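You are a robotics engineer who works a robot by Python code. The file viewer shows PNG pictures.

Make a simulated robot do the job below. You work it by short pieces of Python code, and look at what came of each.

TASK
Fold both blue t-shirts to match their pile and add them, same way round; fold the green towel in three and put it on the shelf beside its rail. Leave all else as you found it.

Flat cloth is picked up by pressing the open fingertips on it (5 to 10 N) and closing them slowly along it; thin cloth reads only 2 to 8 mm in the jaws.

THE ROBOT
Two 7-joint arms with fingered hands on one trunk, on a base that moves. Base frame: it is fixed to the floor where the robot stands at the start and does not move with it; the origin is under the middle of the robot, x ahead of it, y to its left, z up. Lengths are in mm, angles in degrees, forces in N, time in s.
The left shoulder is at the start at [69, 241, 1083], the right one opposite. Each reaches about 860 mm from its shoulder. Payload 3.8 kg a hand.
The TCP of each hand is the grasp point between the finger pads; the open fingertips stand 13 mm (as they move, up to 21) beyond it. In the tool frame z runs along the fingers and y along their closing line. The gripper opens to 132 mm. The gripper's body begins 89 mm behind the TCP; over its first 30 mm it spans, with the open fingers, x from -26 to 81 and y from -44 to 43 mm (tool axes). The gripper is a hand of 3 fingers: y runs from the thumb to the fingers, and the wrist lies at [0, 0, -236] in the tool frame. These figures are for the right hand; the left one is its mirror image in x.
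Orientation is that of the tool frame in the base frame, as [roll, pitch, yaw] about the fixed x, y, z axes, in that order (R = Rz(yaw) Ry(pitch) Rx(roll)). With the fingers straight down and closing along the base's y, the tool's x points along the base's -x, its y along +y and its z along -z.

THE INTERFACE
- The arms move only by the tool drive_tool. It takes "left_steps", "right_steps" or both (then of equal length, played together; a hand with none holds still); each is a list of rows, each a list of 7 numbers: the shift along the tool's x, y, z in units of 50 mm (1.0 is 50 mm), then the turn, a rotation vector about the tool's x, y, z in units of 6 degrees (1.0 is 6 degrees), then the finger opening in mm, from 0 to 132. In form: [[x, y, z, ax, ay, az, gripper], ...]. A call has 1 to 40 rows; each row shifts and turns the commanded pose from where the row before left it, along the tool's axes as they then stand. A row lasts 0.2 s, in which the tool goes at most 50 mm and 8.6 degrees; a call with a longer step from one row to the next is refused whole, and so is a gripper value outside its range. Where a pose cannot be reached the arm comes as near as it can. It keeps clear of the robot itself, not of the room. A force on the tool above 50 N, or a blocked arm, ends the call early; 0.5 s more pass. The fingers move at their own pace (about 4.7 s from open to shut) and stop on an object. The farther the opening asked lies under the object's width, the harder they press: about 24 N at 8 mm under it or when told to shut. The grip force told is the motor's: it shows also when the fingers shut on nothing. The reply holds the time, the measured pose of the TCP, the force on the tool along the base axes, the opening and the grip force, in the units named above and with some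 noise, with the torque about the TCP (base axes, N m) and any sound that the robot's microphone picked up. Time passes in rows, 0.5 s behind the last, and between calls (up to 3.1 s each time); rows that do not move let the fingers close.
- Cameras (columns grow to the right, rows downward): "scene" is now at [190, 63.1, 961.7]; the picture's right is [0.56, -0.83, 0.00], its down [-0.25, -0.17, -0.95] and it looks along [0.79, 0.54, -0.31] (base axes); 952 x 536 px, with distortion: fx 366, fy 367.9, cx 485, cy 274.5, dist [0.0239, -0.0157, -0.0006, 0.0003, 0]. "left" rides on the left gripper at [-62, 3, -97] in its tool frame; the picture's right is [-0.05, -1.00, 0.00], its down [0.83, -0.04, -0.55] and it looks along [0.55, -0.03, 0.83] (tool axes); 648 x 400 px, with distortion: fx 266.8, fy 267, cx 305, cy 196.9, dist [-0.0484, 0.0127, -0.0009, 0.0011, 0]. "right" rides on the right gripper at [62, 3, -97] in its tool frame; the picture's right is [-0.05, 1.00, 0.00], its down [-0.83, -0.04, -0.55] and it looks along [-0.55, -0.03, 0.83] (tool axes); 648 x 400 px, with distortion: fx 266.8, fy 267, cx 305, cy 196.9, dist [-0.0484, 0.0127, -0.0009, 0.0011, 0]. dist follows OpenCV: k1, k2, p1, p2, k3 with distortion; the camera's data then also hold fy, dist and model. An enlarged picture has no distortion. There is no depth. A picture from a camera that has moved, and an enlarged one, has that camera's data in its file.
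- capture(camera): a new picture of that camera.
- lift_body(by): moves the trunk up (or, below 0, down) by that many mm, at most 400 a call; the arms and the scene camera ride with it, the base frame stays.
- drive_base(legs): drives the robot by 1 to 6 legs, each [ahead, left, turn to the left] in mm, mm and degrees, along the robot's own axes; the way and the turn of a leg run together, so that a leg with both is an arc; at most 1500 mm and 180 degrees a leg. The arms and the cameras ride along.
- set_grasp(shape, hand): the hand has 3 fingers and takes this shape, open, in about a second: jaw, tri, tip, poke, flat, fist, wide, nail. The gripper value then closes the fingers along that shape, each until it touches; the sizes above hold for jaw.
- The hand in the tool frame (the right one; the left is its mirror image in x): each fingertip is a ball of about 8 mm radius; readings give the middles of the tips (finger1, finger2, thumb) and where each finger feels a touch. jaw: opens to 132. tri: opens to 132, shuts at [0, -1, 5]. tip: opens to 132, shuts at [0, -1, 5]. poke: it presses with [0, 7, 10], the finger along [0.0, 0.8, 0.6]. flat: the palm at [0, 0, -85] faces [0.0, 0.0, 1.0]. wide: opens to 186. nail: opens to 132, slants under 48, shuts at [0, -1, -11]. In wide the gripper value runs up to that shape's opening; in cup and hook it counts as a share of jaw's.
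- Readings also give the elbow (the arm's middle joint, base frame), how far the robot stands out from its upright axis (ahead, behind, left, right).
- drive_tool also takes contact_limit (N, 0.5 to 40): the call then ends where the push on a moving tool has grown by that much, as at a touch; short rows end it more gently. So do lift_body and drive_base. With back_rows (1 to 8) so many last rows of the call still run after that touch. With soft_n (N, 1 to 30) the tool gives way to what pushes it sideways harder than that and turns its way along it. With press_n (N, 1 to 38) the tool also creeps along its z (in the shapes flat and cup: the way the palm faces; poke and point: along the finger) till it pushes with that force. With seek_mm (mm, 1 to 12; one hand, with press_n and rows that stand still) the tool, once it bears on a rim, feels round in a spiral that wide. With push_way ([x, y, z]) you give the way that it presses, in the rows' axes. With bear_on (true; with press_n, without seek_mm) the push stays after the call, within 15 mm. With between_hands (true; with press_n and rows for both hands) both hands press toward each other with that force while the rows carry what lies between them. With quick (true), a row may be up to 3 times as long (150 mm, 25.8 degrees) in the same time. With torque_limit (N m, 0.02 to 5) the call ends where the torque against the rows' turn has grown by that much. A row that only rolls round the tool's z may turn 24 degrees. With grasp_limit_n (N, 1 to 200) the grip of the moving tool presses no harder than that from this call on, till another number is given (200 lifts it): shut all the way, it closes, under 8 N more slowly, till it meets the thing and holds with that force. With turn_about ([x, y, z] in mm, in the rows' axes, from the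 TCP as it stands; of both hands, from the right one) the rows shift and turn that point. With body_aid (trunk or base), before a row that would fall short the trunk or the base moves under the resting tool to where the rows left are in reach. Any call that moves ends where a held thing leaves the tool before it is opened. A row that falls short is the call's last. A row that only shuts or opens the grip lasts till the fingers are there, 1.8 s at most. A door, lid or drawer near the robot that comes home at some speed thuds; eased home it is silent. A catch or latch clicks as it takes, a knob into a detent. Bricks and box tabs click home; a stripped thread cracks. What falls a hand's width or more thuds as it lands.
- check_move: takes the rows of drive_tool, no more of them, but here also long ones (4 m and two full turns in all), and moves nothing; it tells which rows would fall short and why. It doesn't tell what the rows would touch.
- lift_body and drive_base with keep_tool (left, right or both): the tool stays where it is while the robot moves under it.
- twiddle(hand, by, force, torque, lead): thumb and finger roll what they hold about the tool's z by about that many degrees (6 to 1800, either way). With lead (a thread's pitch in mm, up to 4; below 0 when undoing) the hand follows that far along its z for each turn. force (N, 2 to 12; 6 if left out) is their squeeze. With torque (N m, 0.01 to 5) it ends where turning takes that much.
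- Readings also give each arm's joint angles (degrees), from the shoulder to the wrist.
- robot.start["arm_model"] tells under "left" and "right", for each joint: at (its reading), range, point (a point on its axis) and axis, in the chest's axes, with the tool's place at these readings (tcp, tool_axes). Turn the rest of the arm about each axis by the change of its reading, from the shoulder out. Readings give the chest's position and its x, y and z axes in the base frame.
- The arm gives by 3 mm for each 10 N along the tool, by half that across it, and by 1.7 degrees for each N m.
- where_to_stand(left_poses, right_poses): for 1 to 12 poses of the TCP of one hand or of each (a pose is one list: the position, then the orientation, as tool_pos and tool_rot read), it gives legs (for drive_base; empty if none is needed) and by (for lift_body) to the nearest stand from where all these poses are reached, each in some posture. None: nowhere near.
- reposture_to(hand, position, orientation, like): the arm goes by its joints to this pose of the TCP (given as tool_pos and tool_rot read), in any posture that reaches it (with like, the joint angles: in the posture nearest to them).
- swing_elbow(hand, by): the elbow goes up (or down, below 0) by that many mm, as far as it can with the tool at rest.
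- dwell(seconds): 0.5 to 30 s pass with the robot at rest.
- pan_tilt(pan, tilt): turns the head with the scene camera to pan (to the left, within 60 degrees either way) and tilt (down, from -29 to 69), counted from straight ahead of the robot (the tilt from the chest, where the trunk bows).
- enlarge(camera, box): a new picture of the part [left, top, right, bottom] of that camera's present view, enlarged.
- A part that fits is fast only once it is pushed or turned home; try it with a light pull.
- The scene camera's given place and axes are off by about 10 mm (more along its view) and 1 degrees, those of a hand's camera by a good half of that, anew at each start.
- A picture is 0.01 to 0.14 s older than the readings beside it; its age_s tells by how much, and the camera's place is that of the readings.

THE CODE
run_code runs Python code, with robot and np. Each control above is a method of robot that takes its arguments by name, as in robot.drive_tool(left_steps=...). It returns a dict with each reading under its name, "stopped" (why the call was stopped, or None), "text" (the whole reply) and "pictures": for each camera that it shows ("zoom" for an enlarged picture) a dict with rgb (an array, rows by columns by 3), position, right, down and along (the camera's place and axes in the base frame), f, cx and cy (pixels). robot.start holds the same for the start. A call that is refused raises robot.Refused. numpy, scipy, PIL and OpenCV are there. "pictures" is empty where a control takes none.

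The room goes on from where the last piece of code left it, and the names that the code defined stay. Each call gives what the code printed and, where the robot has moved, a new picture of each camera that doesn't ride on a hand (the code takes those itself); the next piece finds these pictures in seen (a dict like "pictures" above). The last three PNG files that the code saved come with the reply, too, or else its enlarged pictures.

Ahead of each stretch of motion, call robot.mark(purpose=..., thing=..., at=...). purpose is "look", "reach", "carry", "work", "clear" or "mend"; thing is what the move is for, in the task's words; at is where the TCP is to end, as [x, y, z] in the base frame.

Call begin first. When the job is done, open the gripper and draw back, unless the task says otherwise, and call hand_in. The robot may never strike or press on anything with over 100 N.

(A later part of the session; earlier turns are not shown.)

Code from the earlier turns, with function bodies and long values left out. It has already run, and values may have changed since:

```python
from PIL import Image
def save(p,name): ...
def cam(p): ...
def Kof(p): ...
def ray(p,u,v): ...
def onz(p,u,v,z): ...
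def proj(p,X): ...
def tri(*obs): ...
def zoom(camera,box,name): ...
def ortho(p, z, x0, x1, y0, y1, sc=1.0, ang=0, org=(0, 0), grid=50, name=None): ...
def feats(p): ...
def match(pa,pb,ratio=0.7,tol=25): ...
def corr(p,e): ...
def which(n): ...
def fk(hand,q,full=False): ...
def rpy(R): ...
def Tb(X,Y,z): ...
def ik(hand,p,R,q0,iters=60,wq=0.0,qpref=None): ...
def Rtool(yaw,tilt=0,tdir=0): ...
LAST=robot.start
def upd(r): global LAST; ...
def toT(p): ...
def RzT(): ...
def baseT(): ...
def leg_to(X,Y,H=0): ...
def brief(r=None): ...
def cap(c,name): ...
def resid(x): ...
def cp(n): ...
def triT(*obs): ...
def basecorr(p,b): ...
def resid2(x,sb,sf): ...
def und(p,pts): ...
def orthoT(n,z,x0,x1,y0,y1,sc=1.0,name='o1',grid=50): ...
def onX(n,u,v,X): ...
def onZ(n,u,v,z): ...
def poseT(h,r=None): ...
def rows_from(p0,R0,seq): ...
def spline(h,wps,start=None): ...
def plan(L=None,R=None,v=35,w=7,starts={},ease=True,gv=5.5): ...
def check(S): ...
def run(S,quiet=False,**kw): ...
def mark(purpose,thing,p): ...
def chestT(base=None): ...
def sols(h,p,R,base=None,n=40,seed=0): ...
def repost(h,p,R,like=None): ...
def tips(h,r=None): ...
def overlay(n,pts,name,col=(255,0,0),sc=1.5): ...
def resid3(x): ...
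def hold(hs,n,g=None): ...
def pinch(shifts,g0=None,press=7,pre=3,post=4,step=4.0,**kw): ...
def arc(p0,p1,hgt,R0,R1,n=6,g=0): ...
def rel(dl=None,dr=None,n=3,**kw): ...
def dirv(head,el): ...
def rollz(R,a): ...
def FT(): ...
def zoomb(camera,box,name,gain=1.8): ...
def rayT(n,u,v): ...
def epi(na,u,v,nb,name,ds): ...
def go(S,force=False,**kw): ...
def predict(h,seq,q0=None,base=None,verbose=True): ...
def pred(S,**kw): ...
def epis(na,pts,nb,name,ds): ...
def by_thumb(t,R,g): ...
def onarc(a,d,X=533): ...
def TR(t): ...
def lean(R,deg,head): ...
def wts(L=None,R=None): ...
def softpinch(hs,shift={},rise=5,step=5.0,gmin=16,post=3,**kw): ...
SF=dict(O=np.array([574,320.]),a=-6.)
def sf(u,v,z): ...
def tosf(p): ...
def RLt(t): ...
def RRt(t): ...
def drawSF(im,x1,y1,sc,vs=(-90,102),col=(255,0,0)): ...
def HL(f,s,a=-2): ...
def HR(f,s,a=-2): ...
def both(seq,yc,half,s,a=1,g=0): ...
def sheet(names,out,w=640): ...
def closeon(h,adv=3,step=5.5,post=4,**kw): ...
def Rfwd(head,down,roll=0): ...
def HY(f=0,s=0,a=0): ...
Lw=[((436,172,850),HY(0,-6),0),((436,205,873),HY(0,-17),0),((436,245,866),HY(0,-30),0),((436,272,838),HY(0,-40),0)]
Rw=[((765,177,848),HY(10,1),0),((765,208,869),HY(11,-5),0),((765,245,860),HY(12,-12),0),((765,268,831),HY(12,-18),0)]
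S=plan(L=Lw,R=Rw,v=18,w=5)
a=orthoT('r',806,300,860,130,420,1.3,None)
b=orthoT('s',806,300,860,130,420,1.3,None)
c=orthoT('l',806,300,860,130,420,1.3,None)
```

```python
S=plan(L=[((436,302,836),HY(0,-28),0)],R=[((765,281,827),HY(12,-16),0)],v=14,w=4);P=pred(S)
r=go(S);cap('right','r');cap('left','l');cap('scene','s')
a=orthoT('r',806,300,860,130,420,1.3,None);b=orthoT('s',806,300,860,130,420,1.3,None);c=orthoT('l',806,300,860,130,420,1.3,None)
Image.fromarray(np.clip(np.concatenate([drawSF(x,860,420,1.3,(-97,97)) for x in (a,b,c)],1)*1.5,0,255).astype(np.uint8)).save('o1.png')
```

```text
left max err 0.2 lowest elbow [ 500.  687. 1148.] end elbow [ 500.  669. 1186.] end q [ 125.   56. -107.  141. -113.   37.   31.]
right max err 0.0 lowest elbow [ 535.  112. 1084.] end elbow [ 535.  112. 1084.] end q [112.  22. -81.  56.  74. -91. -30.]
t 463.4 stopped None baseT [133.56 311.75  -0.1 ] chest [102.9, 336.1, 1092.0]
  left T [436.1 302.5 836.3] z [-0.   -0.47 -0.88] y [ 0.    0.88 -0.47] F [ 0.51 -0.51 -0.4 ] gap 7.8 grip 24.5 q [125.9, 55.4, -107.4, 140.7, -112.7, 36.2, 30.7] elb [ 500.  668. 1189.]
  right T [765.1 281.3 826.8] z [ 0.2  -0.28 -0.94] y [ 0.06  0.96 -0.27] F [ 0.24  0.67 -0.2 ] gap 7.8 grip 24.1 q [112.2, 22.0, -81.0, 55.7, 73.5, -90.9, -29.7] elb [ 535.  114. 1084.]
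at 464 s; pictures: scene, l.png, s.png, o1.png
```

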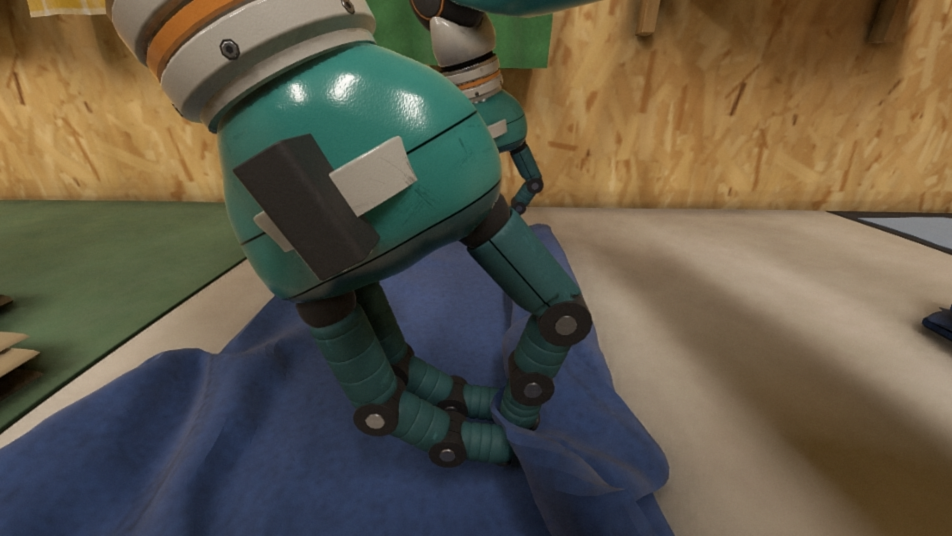

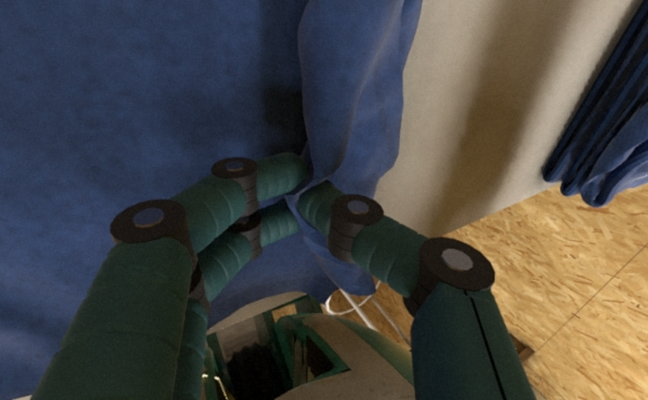

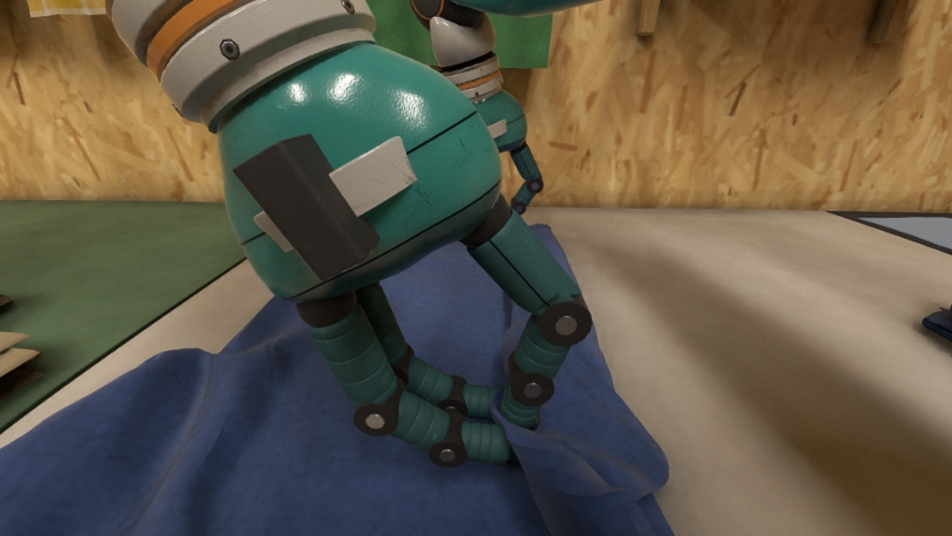

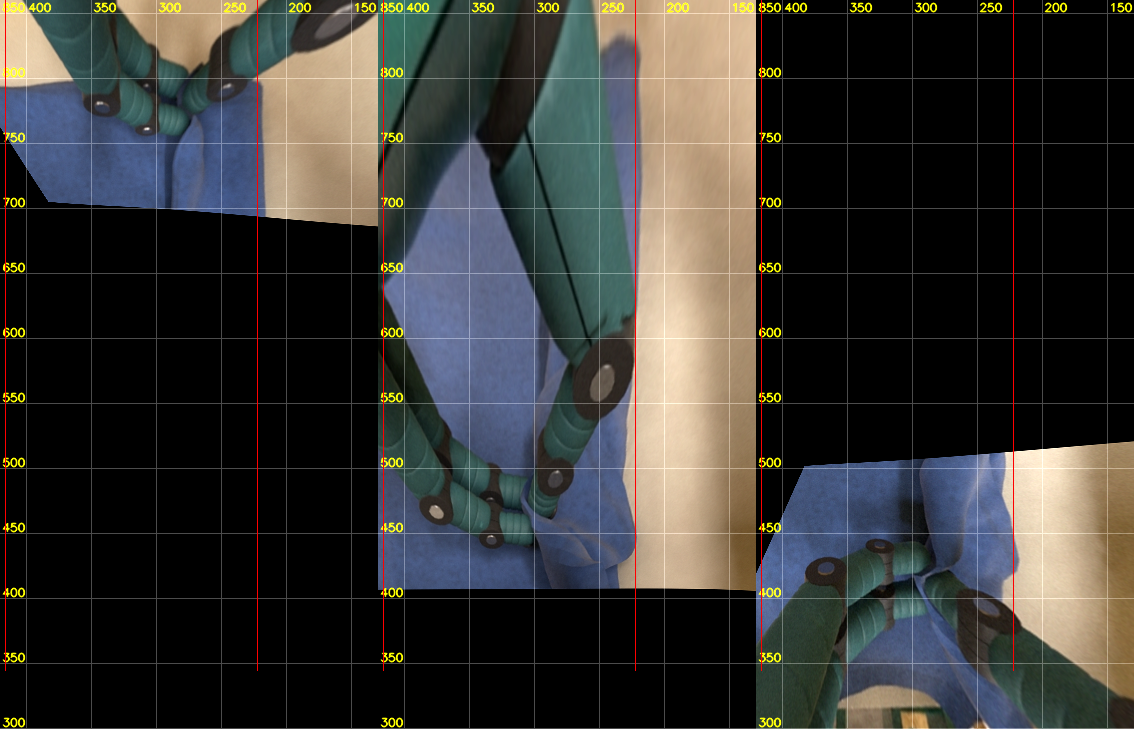

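```python
Lw=[((436,294,832),HY(0,-28),10),((436,298,834),HY(0,-24),34),((438,312,858),HY(0,-14),42),((445,290,915),HY(0,-3),42)]
Rw=[((765,281,824),HY(12,-15),10),((765,284,826),HY(12,-12),34),((762,290,852),HY(12,-6),42),((735,290,920),HY(14,4),42)]
S=plan(L=Lw,R=Rw,v=24,w=6,gv=6);P=pred(S)
mark('clear','right side of the second blue t-shirt',Lw[-1][0])
r=go(S);cap('right','r');cap('left','l');cap('scene','s')
a=orthoT('r',808,300,860,130,560,1.2,None);b=orthoT('s',808,300,860,130,560,1.2,None);c=orthoT('l',808,300,860,130,560,1.2,None)
Image.fromarray(np.clip(np.concatenate([drawSF(x,860,560,1.2,(-97,97)) for x in (a,b,c)],1)*1.5,0,255).astype(np.uint8)).save('o1.png')
```

```text
left max err 0.1 lowest elbow [ 505.  659. 1184.] end elbow [ 483.  568. 1283.] end q [ 146.   41. -100.  126.  -68.   59.   15.]
right max err 0.3 lowest elbow [ 536.  105. 1082.] end elbow [ 532.   14. 1118.] end q [112.  40. -69.  82.  81. -86. -24.]
t 466.7 stopped None baseT [133.56 311.75  -0.1 ] chest [102.8, 336.3, 1092.2]
  left T [445.5 289.8 915.1] z [-0.   -0.06 -1.  ] y [-0.    1.   -0.06] F [ 0.47 -0.2   0.1 ] gap 39.5 grip 0.0 q [145.3, 41.6, -99.5, 125.5, -68.7, 59.0, 14.8] elb [ 485.  569. 1280.]
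  right T [734.5 290.1 920.7] z [ 0.24  0.07 -0.97] y [-0.02  1.    0.07] F [0.35 0.23 0.1 ] gap 40.8 grip 0.1 q [112.1, 40.8, -68.9, 82.5, 80.9, -86.0, -24.1] elb [ 531.   12. 1119.]
at 467 s; pictures: scene, l.png, s.png, o1.png
```

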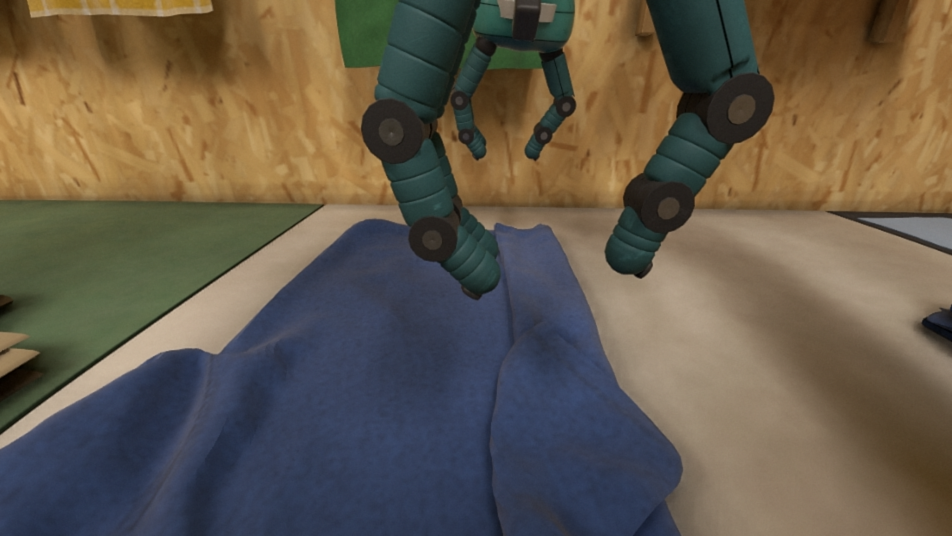

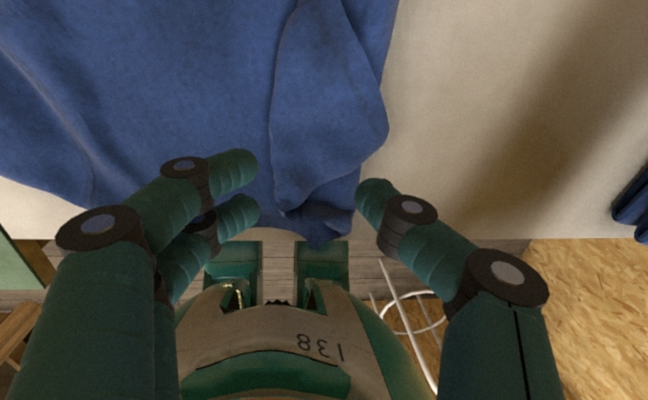

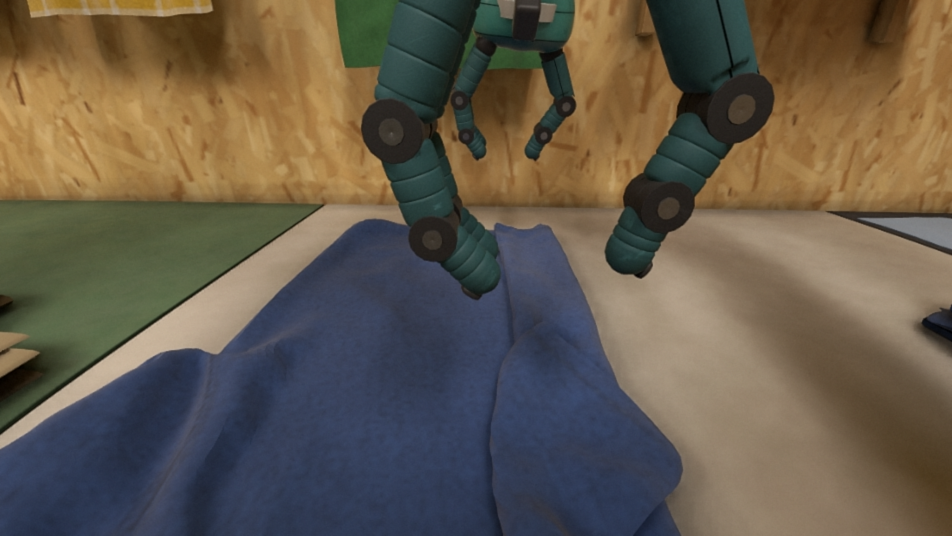

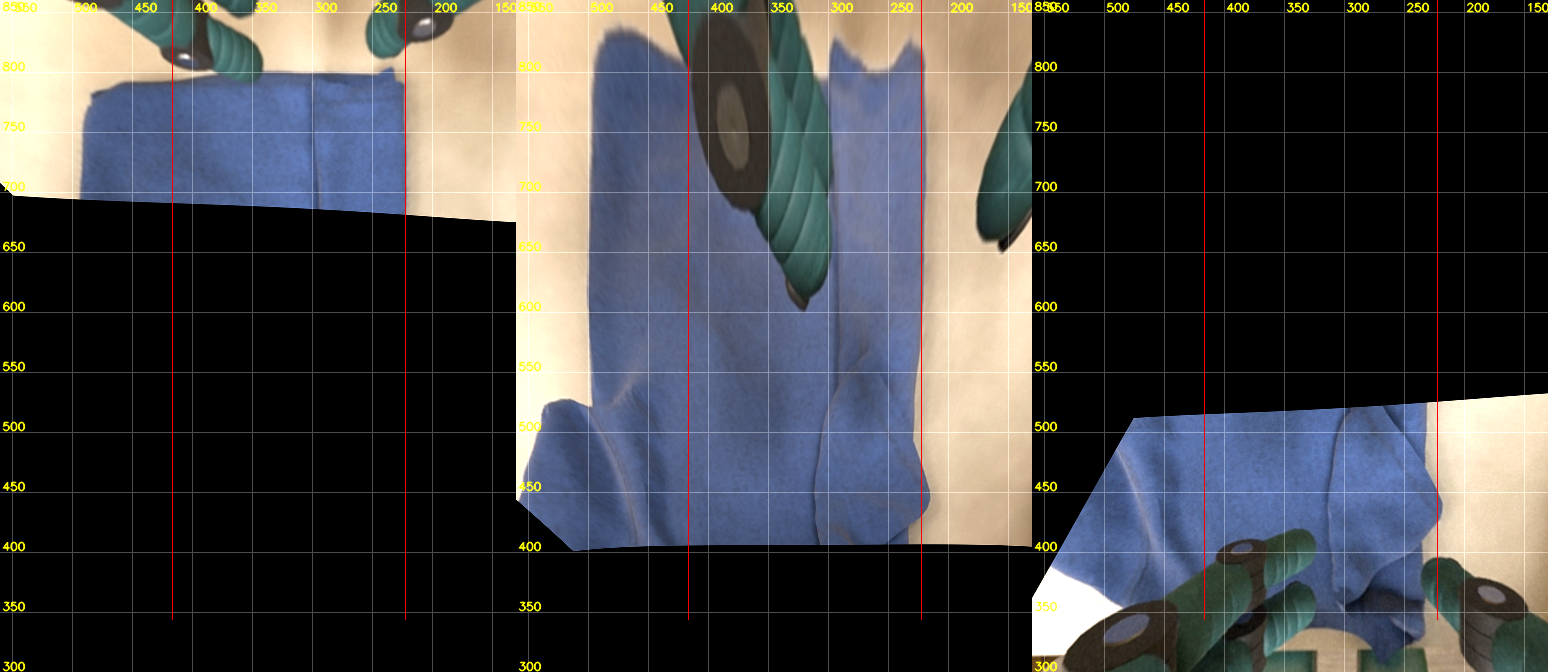

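```python
zoomb('left',[250,0,420,260],'zl',2.2);zoomb('scene',[460,300,720,536],'zs',1.8);zoomb('scene',[290,195,440,290],'zs2',1.8)
print(triT(('l',388,135),('s',682,468)),triT(('l',270,120),('s',490,440)))
```

```text
(array([436., 219., 810.]), [0.0, 0.0]) (array([446., 312., 816.]), [0.2, 0.2])
at 467 s; pictures: zl.png, zs.png, zs2.png
```

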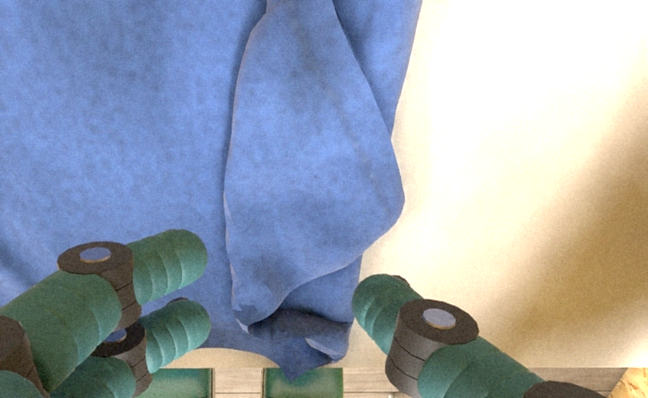

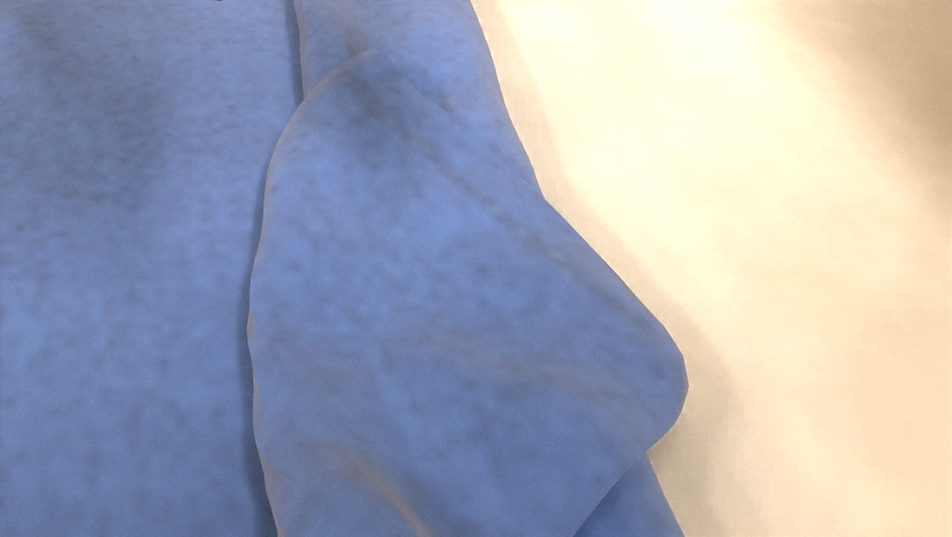

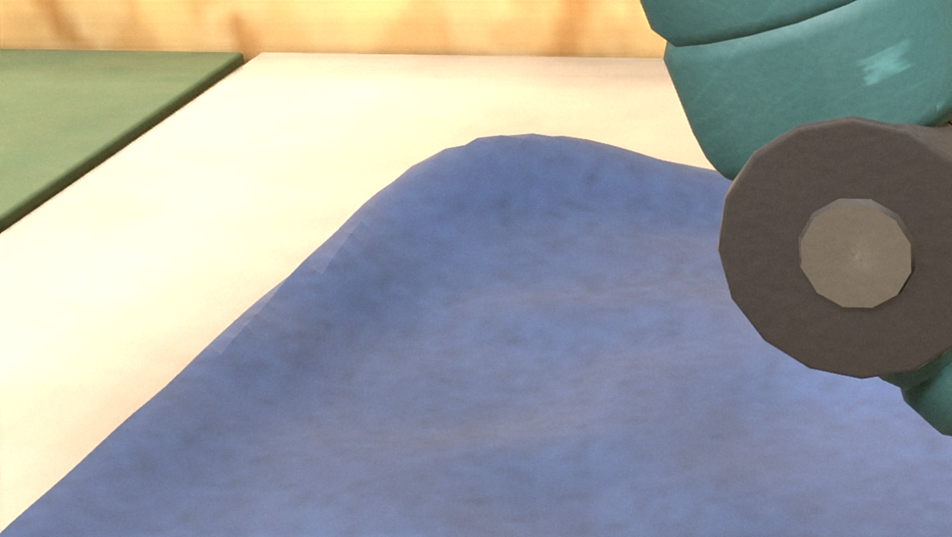

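```python
mark('reach','left side of the second blue t-shirt',(757,477,818))
r=upd(robot.drive_base(legs=[leg_to(140,445,0)]));print(baseT())
Lw=[((436,498,872),HY(0,0),38)]
Rw=[((757,476,868),HY(12,1),40)]
S=plan(L=Lw,R=Rw,v=28);P=pred(S)
r=go(S);cap('scene','s');cap('right','r');cap('left','l')
a=orthoT('r',808,660,860,380,580,2.5,None,grid=20);c=orthoT('l',818,340,540,380,580,2.5,None,grid=20)
Image.fromarray(np.clip(np.concatenate([a,c],1)*1.8,0,255).astype(np.uint8)).save('o1.png')
```

```text
[135.26 336.91  -0.2 ]
left max err 11.4 lowest elbow [ 464.  699. 1268.] end elbow [ 404.  649. 1361.] end q [ 169.   51. -146.  143.  -67.   34.   -7.]
right max err 0.2 lowest elbow [ 502.  254. 1100.] end elbow [ 502.  254. 1100.] end q [119.   3. -73.  30.  80. -82. -37.]
NOT RUN: ['left hand would fall short: row 7, 8 (row 7: joint 1, 3, 4 at its end (1 is at the shoulder); short by 6.0 mm and 0.0 degrees; another posture of the arm reaches the last pose; with body_aid the robot looks for a place from which the rows are in reach)']
at 470 s; pictures: scene, r.png, l.png, o1.png
```

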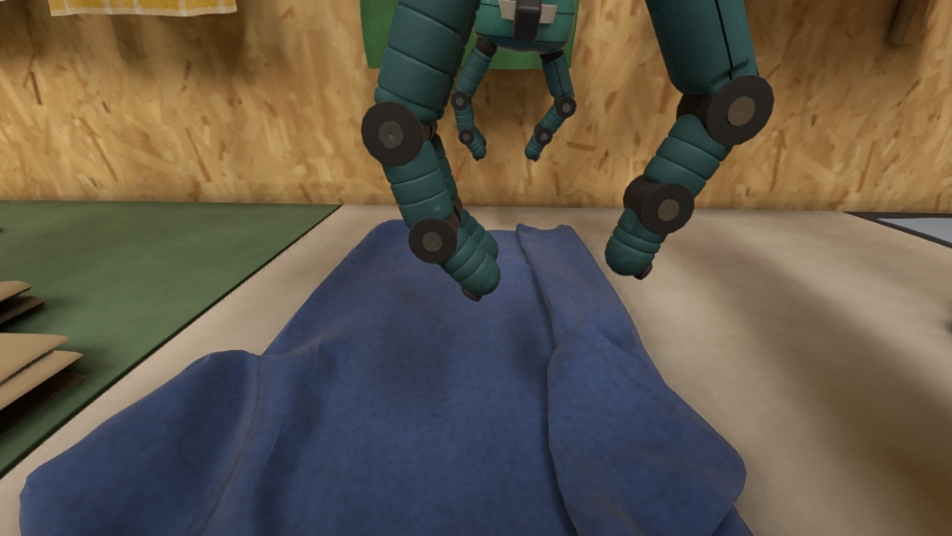

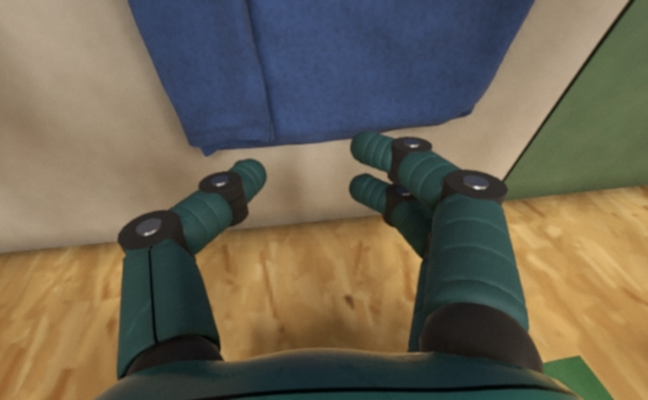

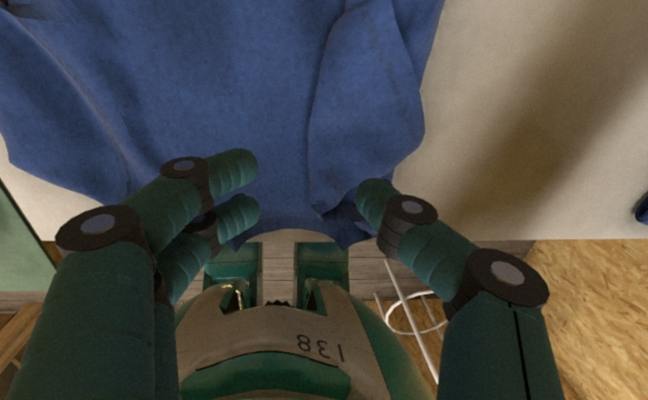

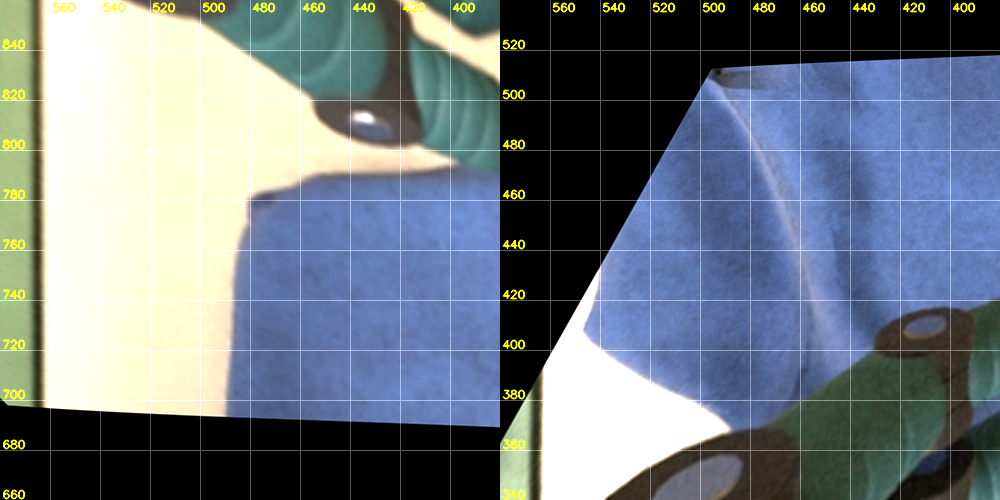

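```python
print(LAST['stopped']);print(LAST['text'][:1500])
```

```text
stopped in leg 1: the robot was blocked (the scanner: something stands in the base's way); the commanded pose is now the measured one
t: 469.8
left_tool_pos: [374.2, 400.9, 914.6]
left_tool_rot: [-176.7, -0.1, -168.5]
left_force: [0.3, -0.1, 0.3]
left_wrist_torque: [0.03, 0.06, -0.01]
left_finger_gap: 39.5
left_grip_force: 0.1
left_shape: tip
left_fingertips: [[-12.3, 28.3, 5.9], [13.1, 28.7, 5.8], [-0.1, -30.5, 4.9]]
left_joint angles: [145.3, 41.5, -99.6, 125.6, -68.9, 58.9, 14.9]
left_elbow: [357.9, 683.0, 1280.1]
right_tool_pos: [657.9, 458.3, 919.7]
right_tool_rot: [175.7, 14.1, -168.8]
right_force: [0.0, 0.7, -0.1]
right_wrist_torque: [-0.1, 0.01, 0.01]
right_finger_gap: 40.8
right_grip_force: 0.1
right_shape: jaw
right_fingertips: [[12.6, 29.0, 4.9], [-11.9, 28.5, 5.4], [0.3, -29.9, 4.0]]
right_joint angles: [112.0, 40.8, -69.0, 82.4, 80.9, -85.9, -24.2]
right_elbow: [512.9, 147.1, 1118.2]
trunk travel left (down, up): [-392.0, 90.0]
robot x, y, heading: [66.0, 357.0, 11.2]
stands out: [630.0, 280.0, 330.0, 360.0]
chest position: [98.2, 365.5, 1092.4]
chest axes: [[0.8895, 0.1798, -0.4201], [-0.1981, 0.9802, 0.0], [0.4118, 0.0832, 0.9075]]
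head pan, tilt: [0.0, 25.0]
stops so far: 2
stopped in leg 1: the robot was blocked (the scanner: something stands in the base's way); the commanded pose is now the measured one
at 470 s; pictures: none, as the robot has not moved
```

```python
Lw=[((440,498,872),HY(-10,0),38),((440,500,824),HY(-10,0),38)]
Rw=[((757,474,868),HY(15,4),40),((757,476,819),HY(13,2),40)]
S=plan(L=Lw,R=Rw,v=28);P=pred(S);print(check(S))
Lw2=[((440,497,852),HY(-9,5),0),((440,450,885),HY(-7,14),0),((440,390,878),HY(-4,22),0),((440,345,838),HY(-2,26),0)]
Rw2=[((757,468,848),HY(14,7),0),((757,435,868),HY(14,14),0),((757,392,860),HY(13,22),0),((757,362,828),HY(12,28),0)]
S2=plan(L=Lw2,R=Rw2,v=18,w=5,starts={'left':Lw[-1],'right':Rw[-1]})
for h in S2: predict(h,S2[h],q0=P[h][-1][0])
print(check({h:S[h]+S2[h] for h in S}))
```

```text
left max err 0.0 lowest elbow [ 460.  755. 1212.] end elbow [ 460.  755. 1212.] end q [ 130.   68. -115.  137.  -80.   59.   -4.]
right max err 0.2 lowest elbow [ 505.  245. 1072.] end elbow [ 505.  245. 1072.] end q [114.   3. -74.  33.  77. -77. -35.]
every row is in reach
left fingertips at the last pose, as now bent (base frame): [[337.0, 608.0, 816.0], [314.0, 603.0, 820.0], [338.0, 548.0, 819.0]]
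right fingertips at the last pose, as now bent (base frame): [[632.0, 642.0, 812.0], [655.0, 647.0, 818.0], [655.0, 587.0, 814.0]]
left max err 0.1 lowest elbow [ 460.  754. 1213.] end elbow [ 500.  477. 1226.] end q [ 141.   18. -107.  109.  -63.   77.   14.]
right max err 0.1 lowest elbow [ 521.   22. 1029.] end elbow [ 521.   22. 1029.] end q [ 95.  39. -62.  76.  84. -62. -39.]
every row is in reach
left fingertips at the last pose, as now bent (base frame): [[370.0, 456.0, 845.0], [346.0, 451.0, 846.0], [368.0, 401.0, 820.0]]
right fingertips at the last pose, as now bent (base frame): [[652.0, 529.0, 835.0], [675.0, 534.0, 840.0], [679.0, 481.0, 811.0]]
at 470 s; pictures: scene
```

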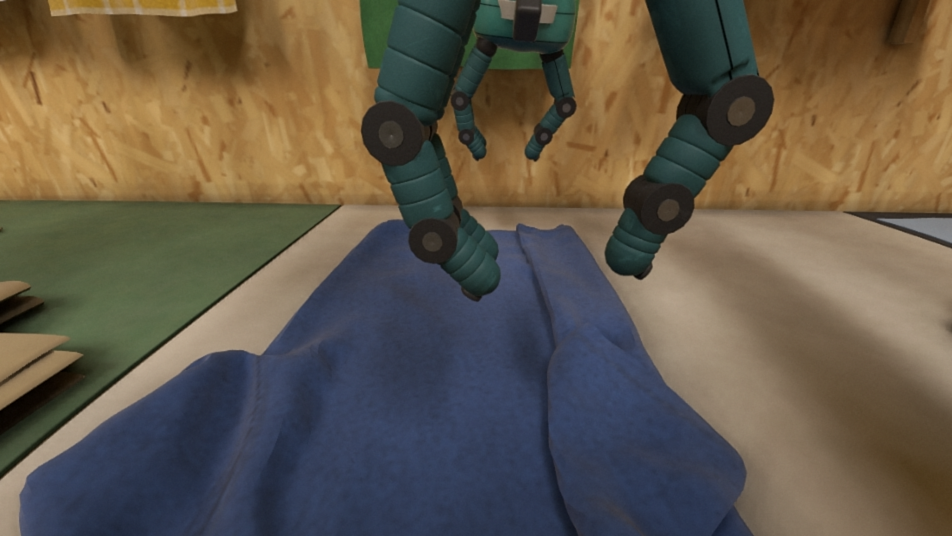

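```python
Lw=[((440,492,875),HY(-10,3),38),((440,499,821),HY(-10,5),38)]
Rw=[((757,470,872),HY(15,4),40),((757,476,818.5),HY(13,1),40)]
S=plan(L=Lw,R=Rw,v=[28,18]);P=pred(S)
r=go(S);cap('right','r');cap('left','l');print(tips('left'),tips('right'))
```

```text
left max err 0.2 lowest elbow [ 475.  730. 1215.] end elbow [ 475.  730. 1215.] end q [ 131.   63. -115.  136.  -80.   62.   -1.]
right max err 0.3 lowest elbow [ 502.  252. 1072.] end elbow [ 502.  252. 1072.] end q [115.   2. -75.  31.  77. -77. -36.]
t 472.4 stopped None baseT [135.16 336.93  -0.2 ] chest [98.1, 365.5, 1092.4]
  left T [440.4 499.4 821. ] z [-0.17  0.09 -0.98] y [0.02 1.   0.09] F [ 0.14 -0.33  0.6 ] gap 38.7 grip 0.1 q [130.8, 63.2, -114.4, 136.0, -80.2, 62.3, -1.1] elb [ 475.  732. 1213.]
  right T [756.5 475.  818.9] z [ 0.22  0.02 -0.97] y [-0.01  1.    0.02] F [-0.06  0.73  0.1 ] gap 40.6 grip 0.1 q [114.1, 1.6, -72.4, 30.8, 74.6, -78.1, -36.0] elb [ 501.  252. 1070.]
[[451.71 527.41 815.48]
 [427.71 528.25 819.28]
 [439.33 471.99 814.37]] [[745.18 504.09 811.76]
 [769.34 502.95 816.45]
 [757.28 445.21 814.48]]
at 472 s; pictures: scene, r.png, l.png
```

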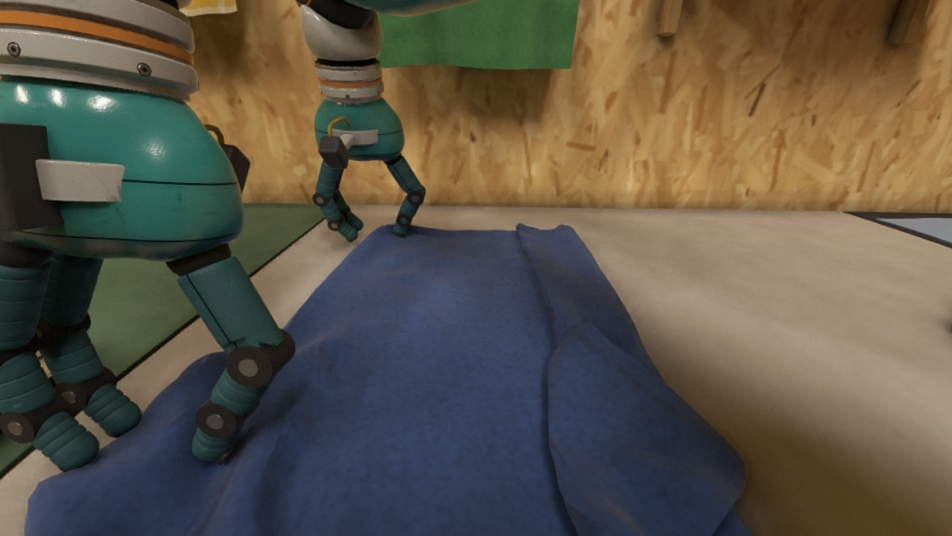

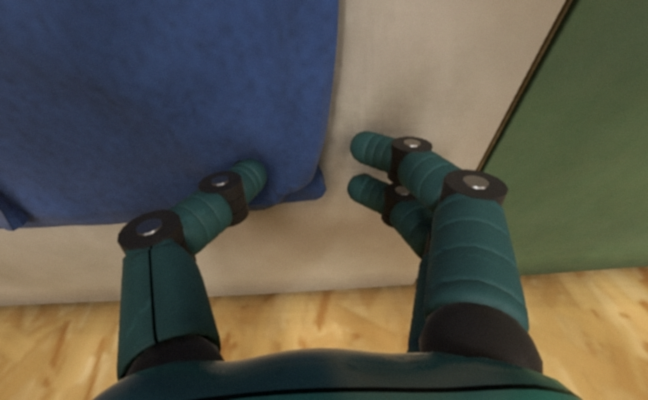

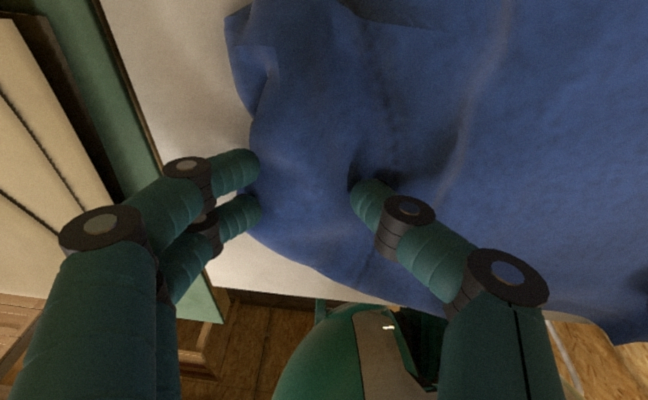

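```python
R_=HY(-10,8)
run({'left':[((440,498,832),R_,36),((440,491,832),R_,36),((440,490,821),R_,36)]},quiet=True)
mark('work','fold the left side of the second blue t-shirt',(757,362,828))
r=softpinch(['left','right'],shift={'left':(0,0,-2),'right':(0,-10,-3)},rise=6);cap('right','r');cap('left','l');print(LAST['left_fingertips'],LAST['right_fingertips'])
```

```text
t 475.7 stopped None baseT [135.26 336.91  -0.2 ] chest [98.3, 365.5, 1092.0]
  left T [439.4 489.8 826.1] z [-0.17  0.14 -0.98] y [0.03 0.99 0.14] F [ 0.18 -0.14  0.1 ] gap 1.8 grip 24.4 q [132.8, 58.7, -114.1, 134.7, -77.8, 63.8, 1.1] elb [ 485.  707. 1220.]
  right T [756.6 470.5 823.3] z [ 0.22  0.02 -0.97] y [-0.01  1.    0.02] F [ 0.12  0.59 -0.1 ] gap 0.0 grip 24.2 q [114.0, 3.5, -72.1, 34.0, 74.3, -79.0, -34.8] elb [ 506.  243. 1071.]
[[-12.0, 8.9, 5.1], [12.2, 0.6, 2.2], [0.0, -0.9, -0.4]] [[12.5, 5.9, 6.4], [-11.6, 1.1, 4.6], [0.7, -5.1, 4.9]]
at 476 s; pictures: scene, r.png, l.png
```

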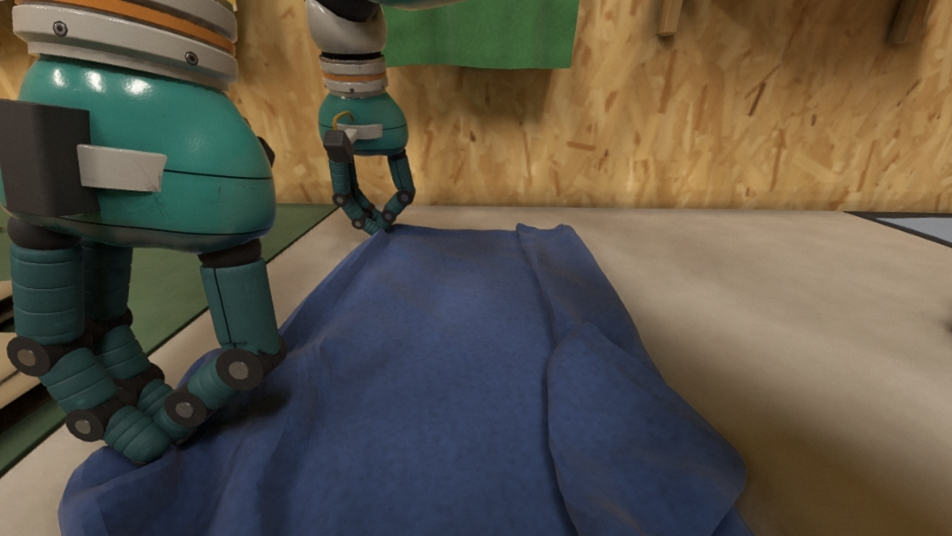

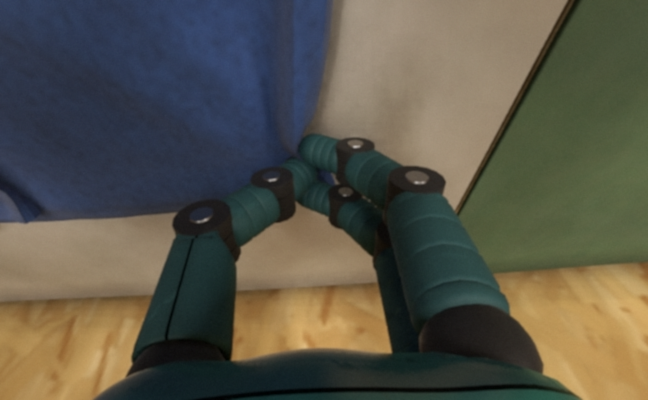

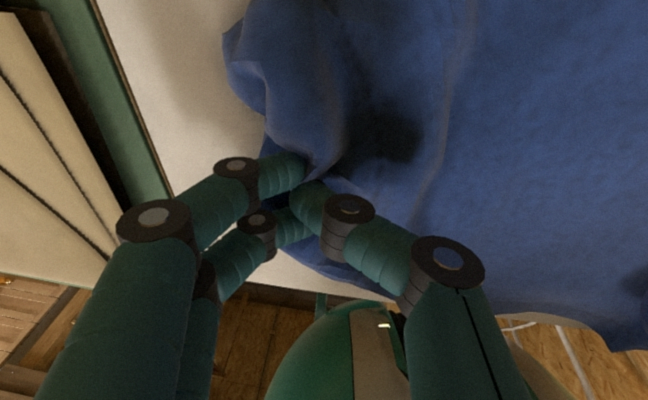

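```python
zoomb('right',[230,90,410,250],'zr',2.4);zoomb('left',[220,90,400,260],'zl',2.6);zoomb('scene',[330,180,430,260],'zs',2.2);None
```

```text
at 476 s; pictures: zr.png, zl.png, zs.png
```

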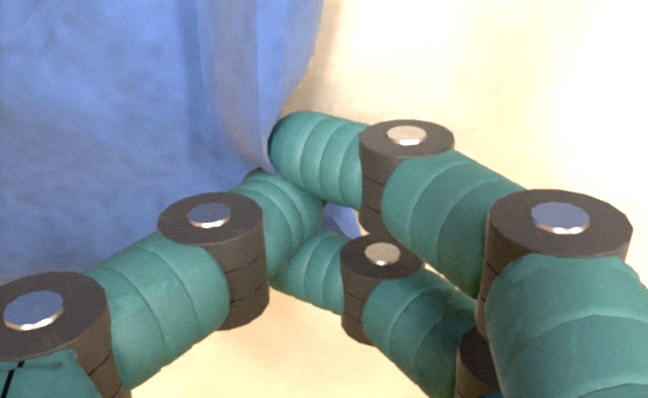

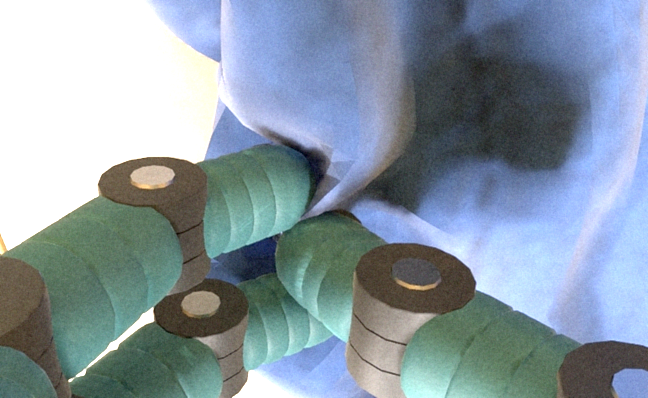

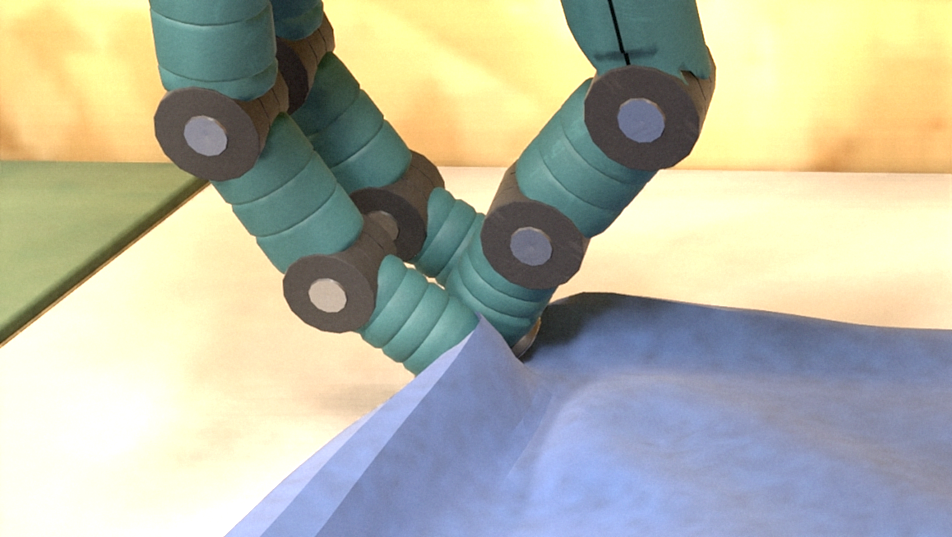

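```python
pl,Rl=poseT('left');pr,Rr=poseT('right');Rl2=HY(-5,3);Rr2=HY(11,1)
Sl=[(pl+[0,0,-3],Rl,12),(pl+[0,0,-4],Rl,20),(pl+[0,0,-5],Rl2,28),(pl+[0,0,-8],Rl2,32),(pl+[0,0,-9],Rl2,32)]
Sr=[(pr+[0,0,-3],Rr,12),(pr+[-2,0,-4],Rr,20),(pr+[-3,-1,-5],Rr2,28),(pr+[-3,-2,-7],Rr2,32),(pr+[-3,-2,-7.5],Rr2,32)]
r=go({'left':Sl,'right':Sr});print(tips('left'),tips('right'));cap('right','r');cap('left','l');None
```

```text
t 477.5 stopped None baseT [135.16 336.93  -0.2 ] chest [98.3, 365.5, 1092.0]
  left T [439.5 489.4 817.3] z [-0.09  0.05 -1.  ] y [0.   1.   0.05] F [-0.06 -0.29  0.7 ] gap 30.7 grip 0.1 q [131.7, 62.5, -115.2, 139.9, -87.9, 59.3, 7.0] elb [ 476.  727. 1216.]
  right T [753.2 468.8 815.9] z [ 0.19  0.02 -0.98] y [-0.    1.    0.02] F [0.28 0.86 0.  ] gap 31.7 grip 0.0 q [113.5, 2.4, -71.5, 31.4, 75.1, -79.4, -36.7] elb [ 504.  247. 1068.]
[[450.81 513.82 812.74]
 [427.2  512.98 814.73]
 [438.68 464.43 811.88]] [[742.34 492.56 808.48]
 [765.9  492.44 814.63]
 [754.44 443.54 811.72]]
at 478 s; pictures: scene, r.png, l.png
```

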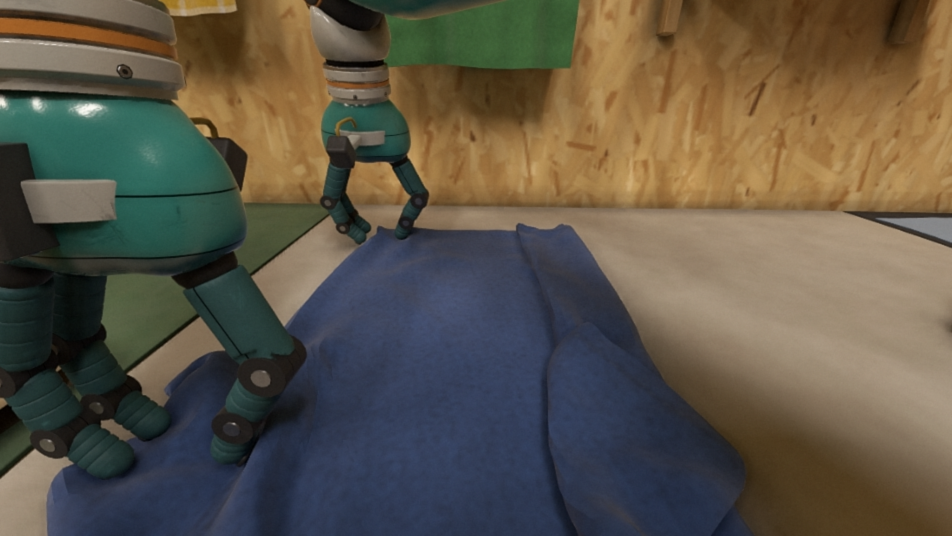

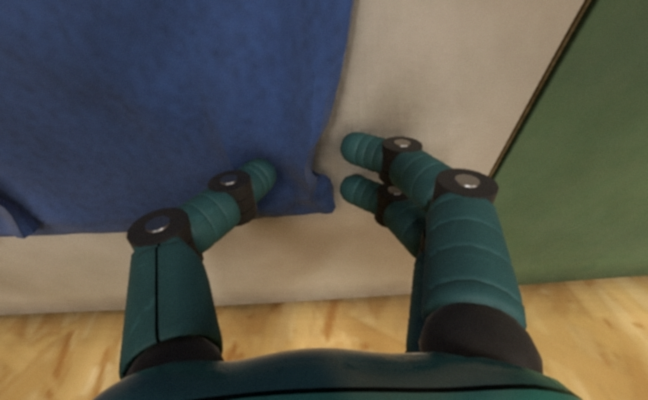

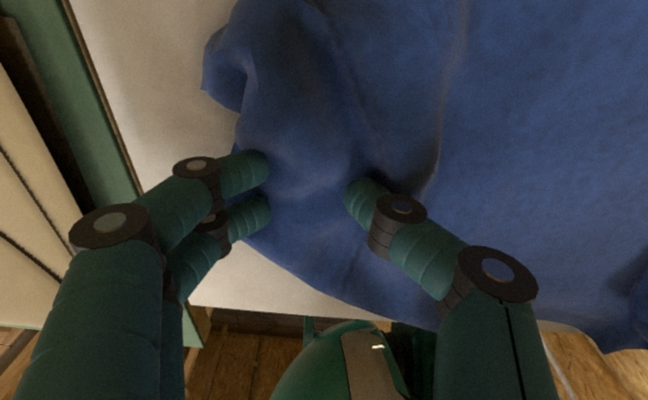

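```python
pl,Rl=poseT('left');pr,Rr=poseT('right')
Sl=[(pl+[0,0,1.5],Rl,38),(pl+[0,1,1.5],Rl,44),(pl+[0,1,0],Rl,44)]+[(pl+[0,1,0],Rl,44)]*4
Sr=[(pr+[0,-3,1.5],Rr,38),(pr+[0,-6,1.5],Rr,44),(pr+[0,-6,0],Rr,44)]+[(pr+[0,-6,0],Rr,44)]*4
r=run({'left':Sl,'right':Sr},press_n=2.5);print(tips('left'),tips('right'));cap('right','r');cap('left','l');None
```

```text
t 479.6 stopped None baseT [135.26 336.91  -0.2 ] chest [98.0, 365.3, 1092.0]
  left T [439.4 490.7 816.3] z [-0.09  0.05 -1.  ] y [0.   1.   0.05] F [0.59 0.39 1.9 ] gap 44.7 grip 0.1 q [131.5, 62.8, -115.3, 140.0, -88.3, 59.3, 6.9] elb [ 476.  729. 1215.]
  right T [753.6 462.9 813.5] z [ 0.19  0.02 -0.98] y [-0.    1.    0.02] F [-0.35  0.28  3.3 ] gap 43.4 grip 0.0 q [112.7, 4.1, -71.5, 34.2, 74.7, -79.4, -35.7] elb [ 508.  237. 1065.]
   right_touch [[16.1, 28.9, 14.1], None, None]
[[451.58 519.67 811.79]
 [427.04 520.64 813.65]
 [439.   458.71 810.19]] [[742.53 492.29 806.33]
 [766.48 493.08 811.51]
 [754.09 431.76 809.22]]
at 480 s; pictures: scene, r.png, l.png
```

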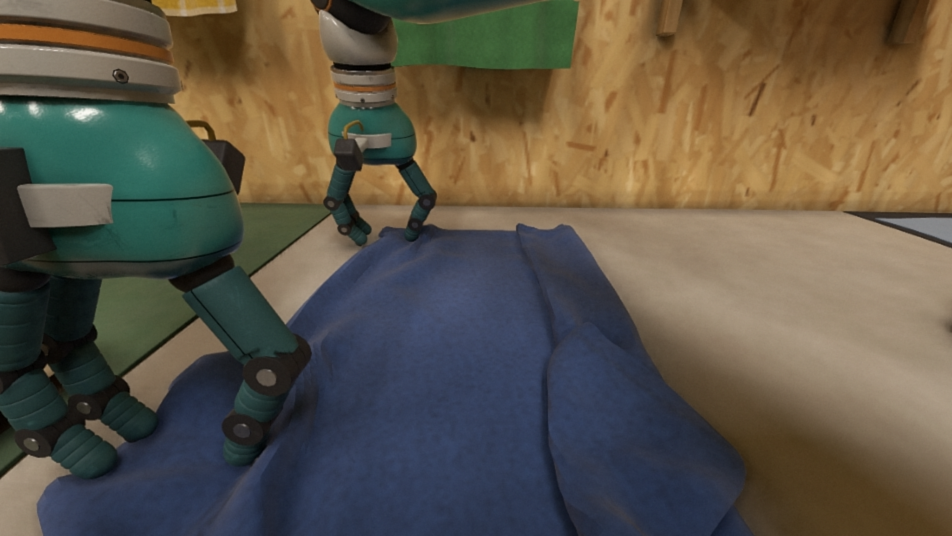

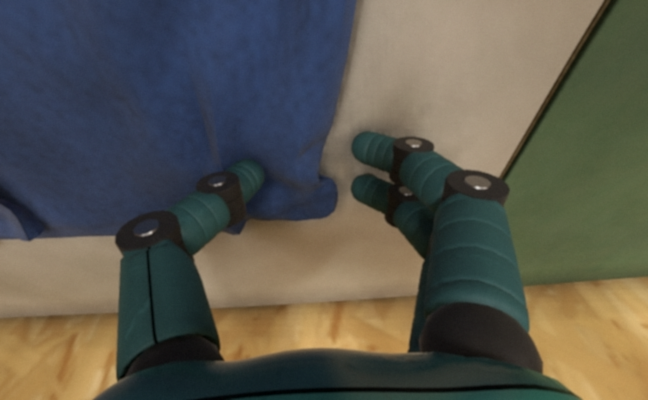

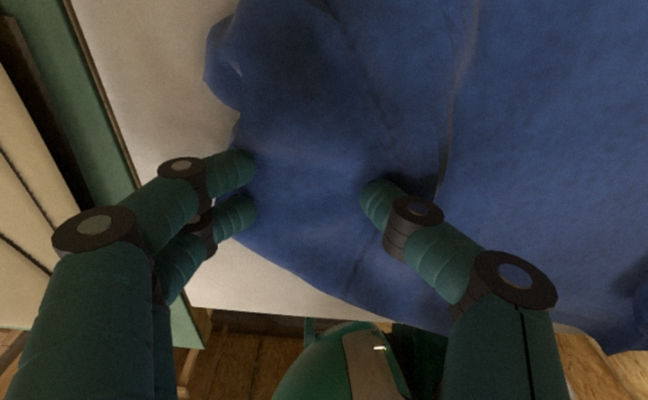

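```python
r=softpinch(['left','right'],shift={'left':(0,0,0.5),'right':(0,-4,1.2)},rise=5,gmin=14);cap('right','r');cap('left','l');print(LAST['left_fingertips'],LAST['right_fingertips'])
```

```text
t 483.4 stopped None baseT [135.26 336.91  -0.2 ] chest [98.3, 365.5, 1092.0]
  left T [439.6 491.  821.4] z [-0.09  0.05 -0.99] y [0.   1.   0.05] F [-0.16 -0.27  0.3 ] gap 7.8 grip 24.3 q [132.1, 63.3, -114.9, 140.2, -87.2, 59.8, 6.4] elb [ 474.  731. 1217.]
  right T [754.  459.4 817.5] z [ 0.19  0.02 -0.98] y [-0.    1.    0.02] F [ 0.1  1.  -0.3] gap 4.7 grip 17.7 q [112.7, 5.3, -71.3, 36.2, 74.6, -80.1, -35.0] elb [ 511.  231. 1067.]
[[-11.3, 7.4, 4.1], [12.6, 8.6, 3.6], [0.4, -7.1, 1.3]] [[11.8, 6.8, 2.8], [-11.7, 7.1, 3.3], [-0.1, -5.3, 1.4]]
at 484 s; pictures: scene, r.png, l.png
```

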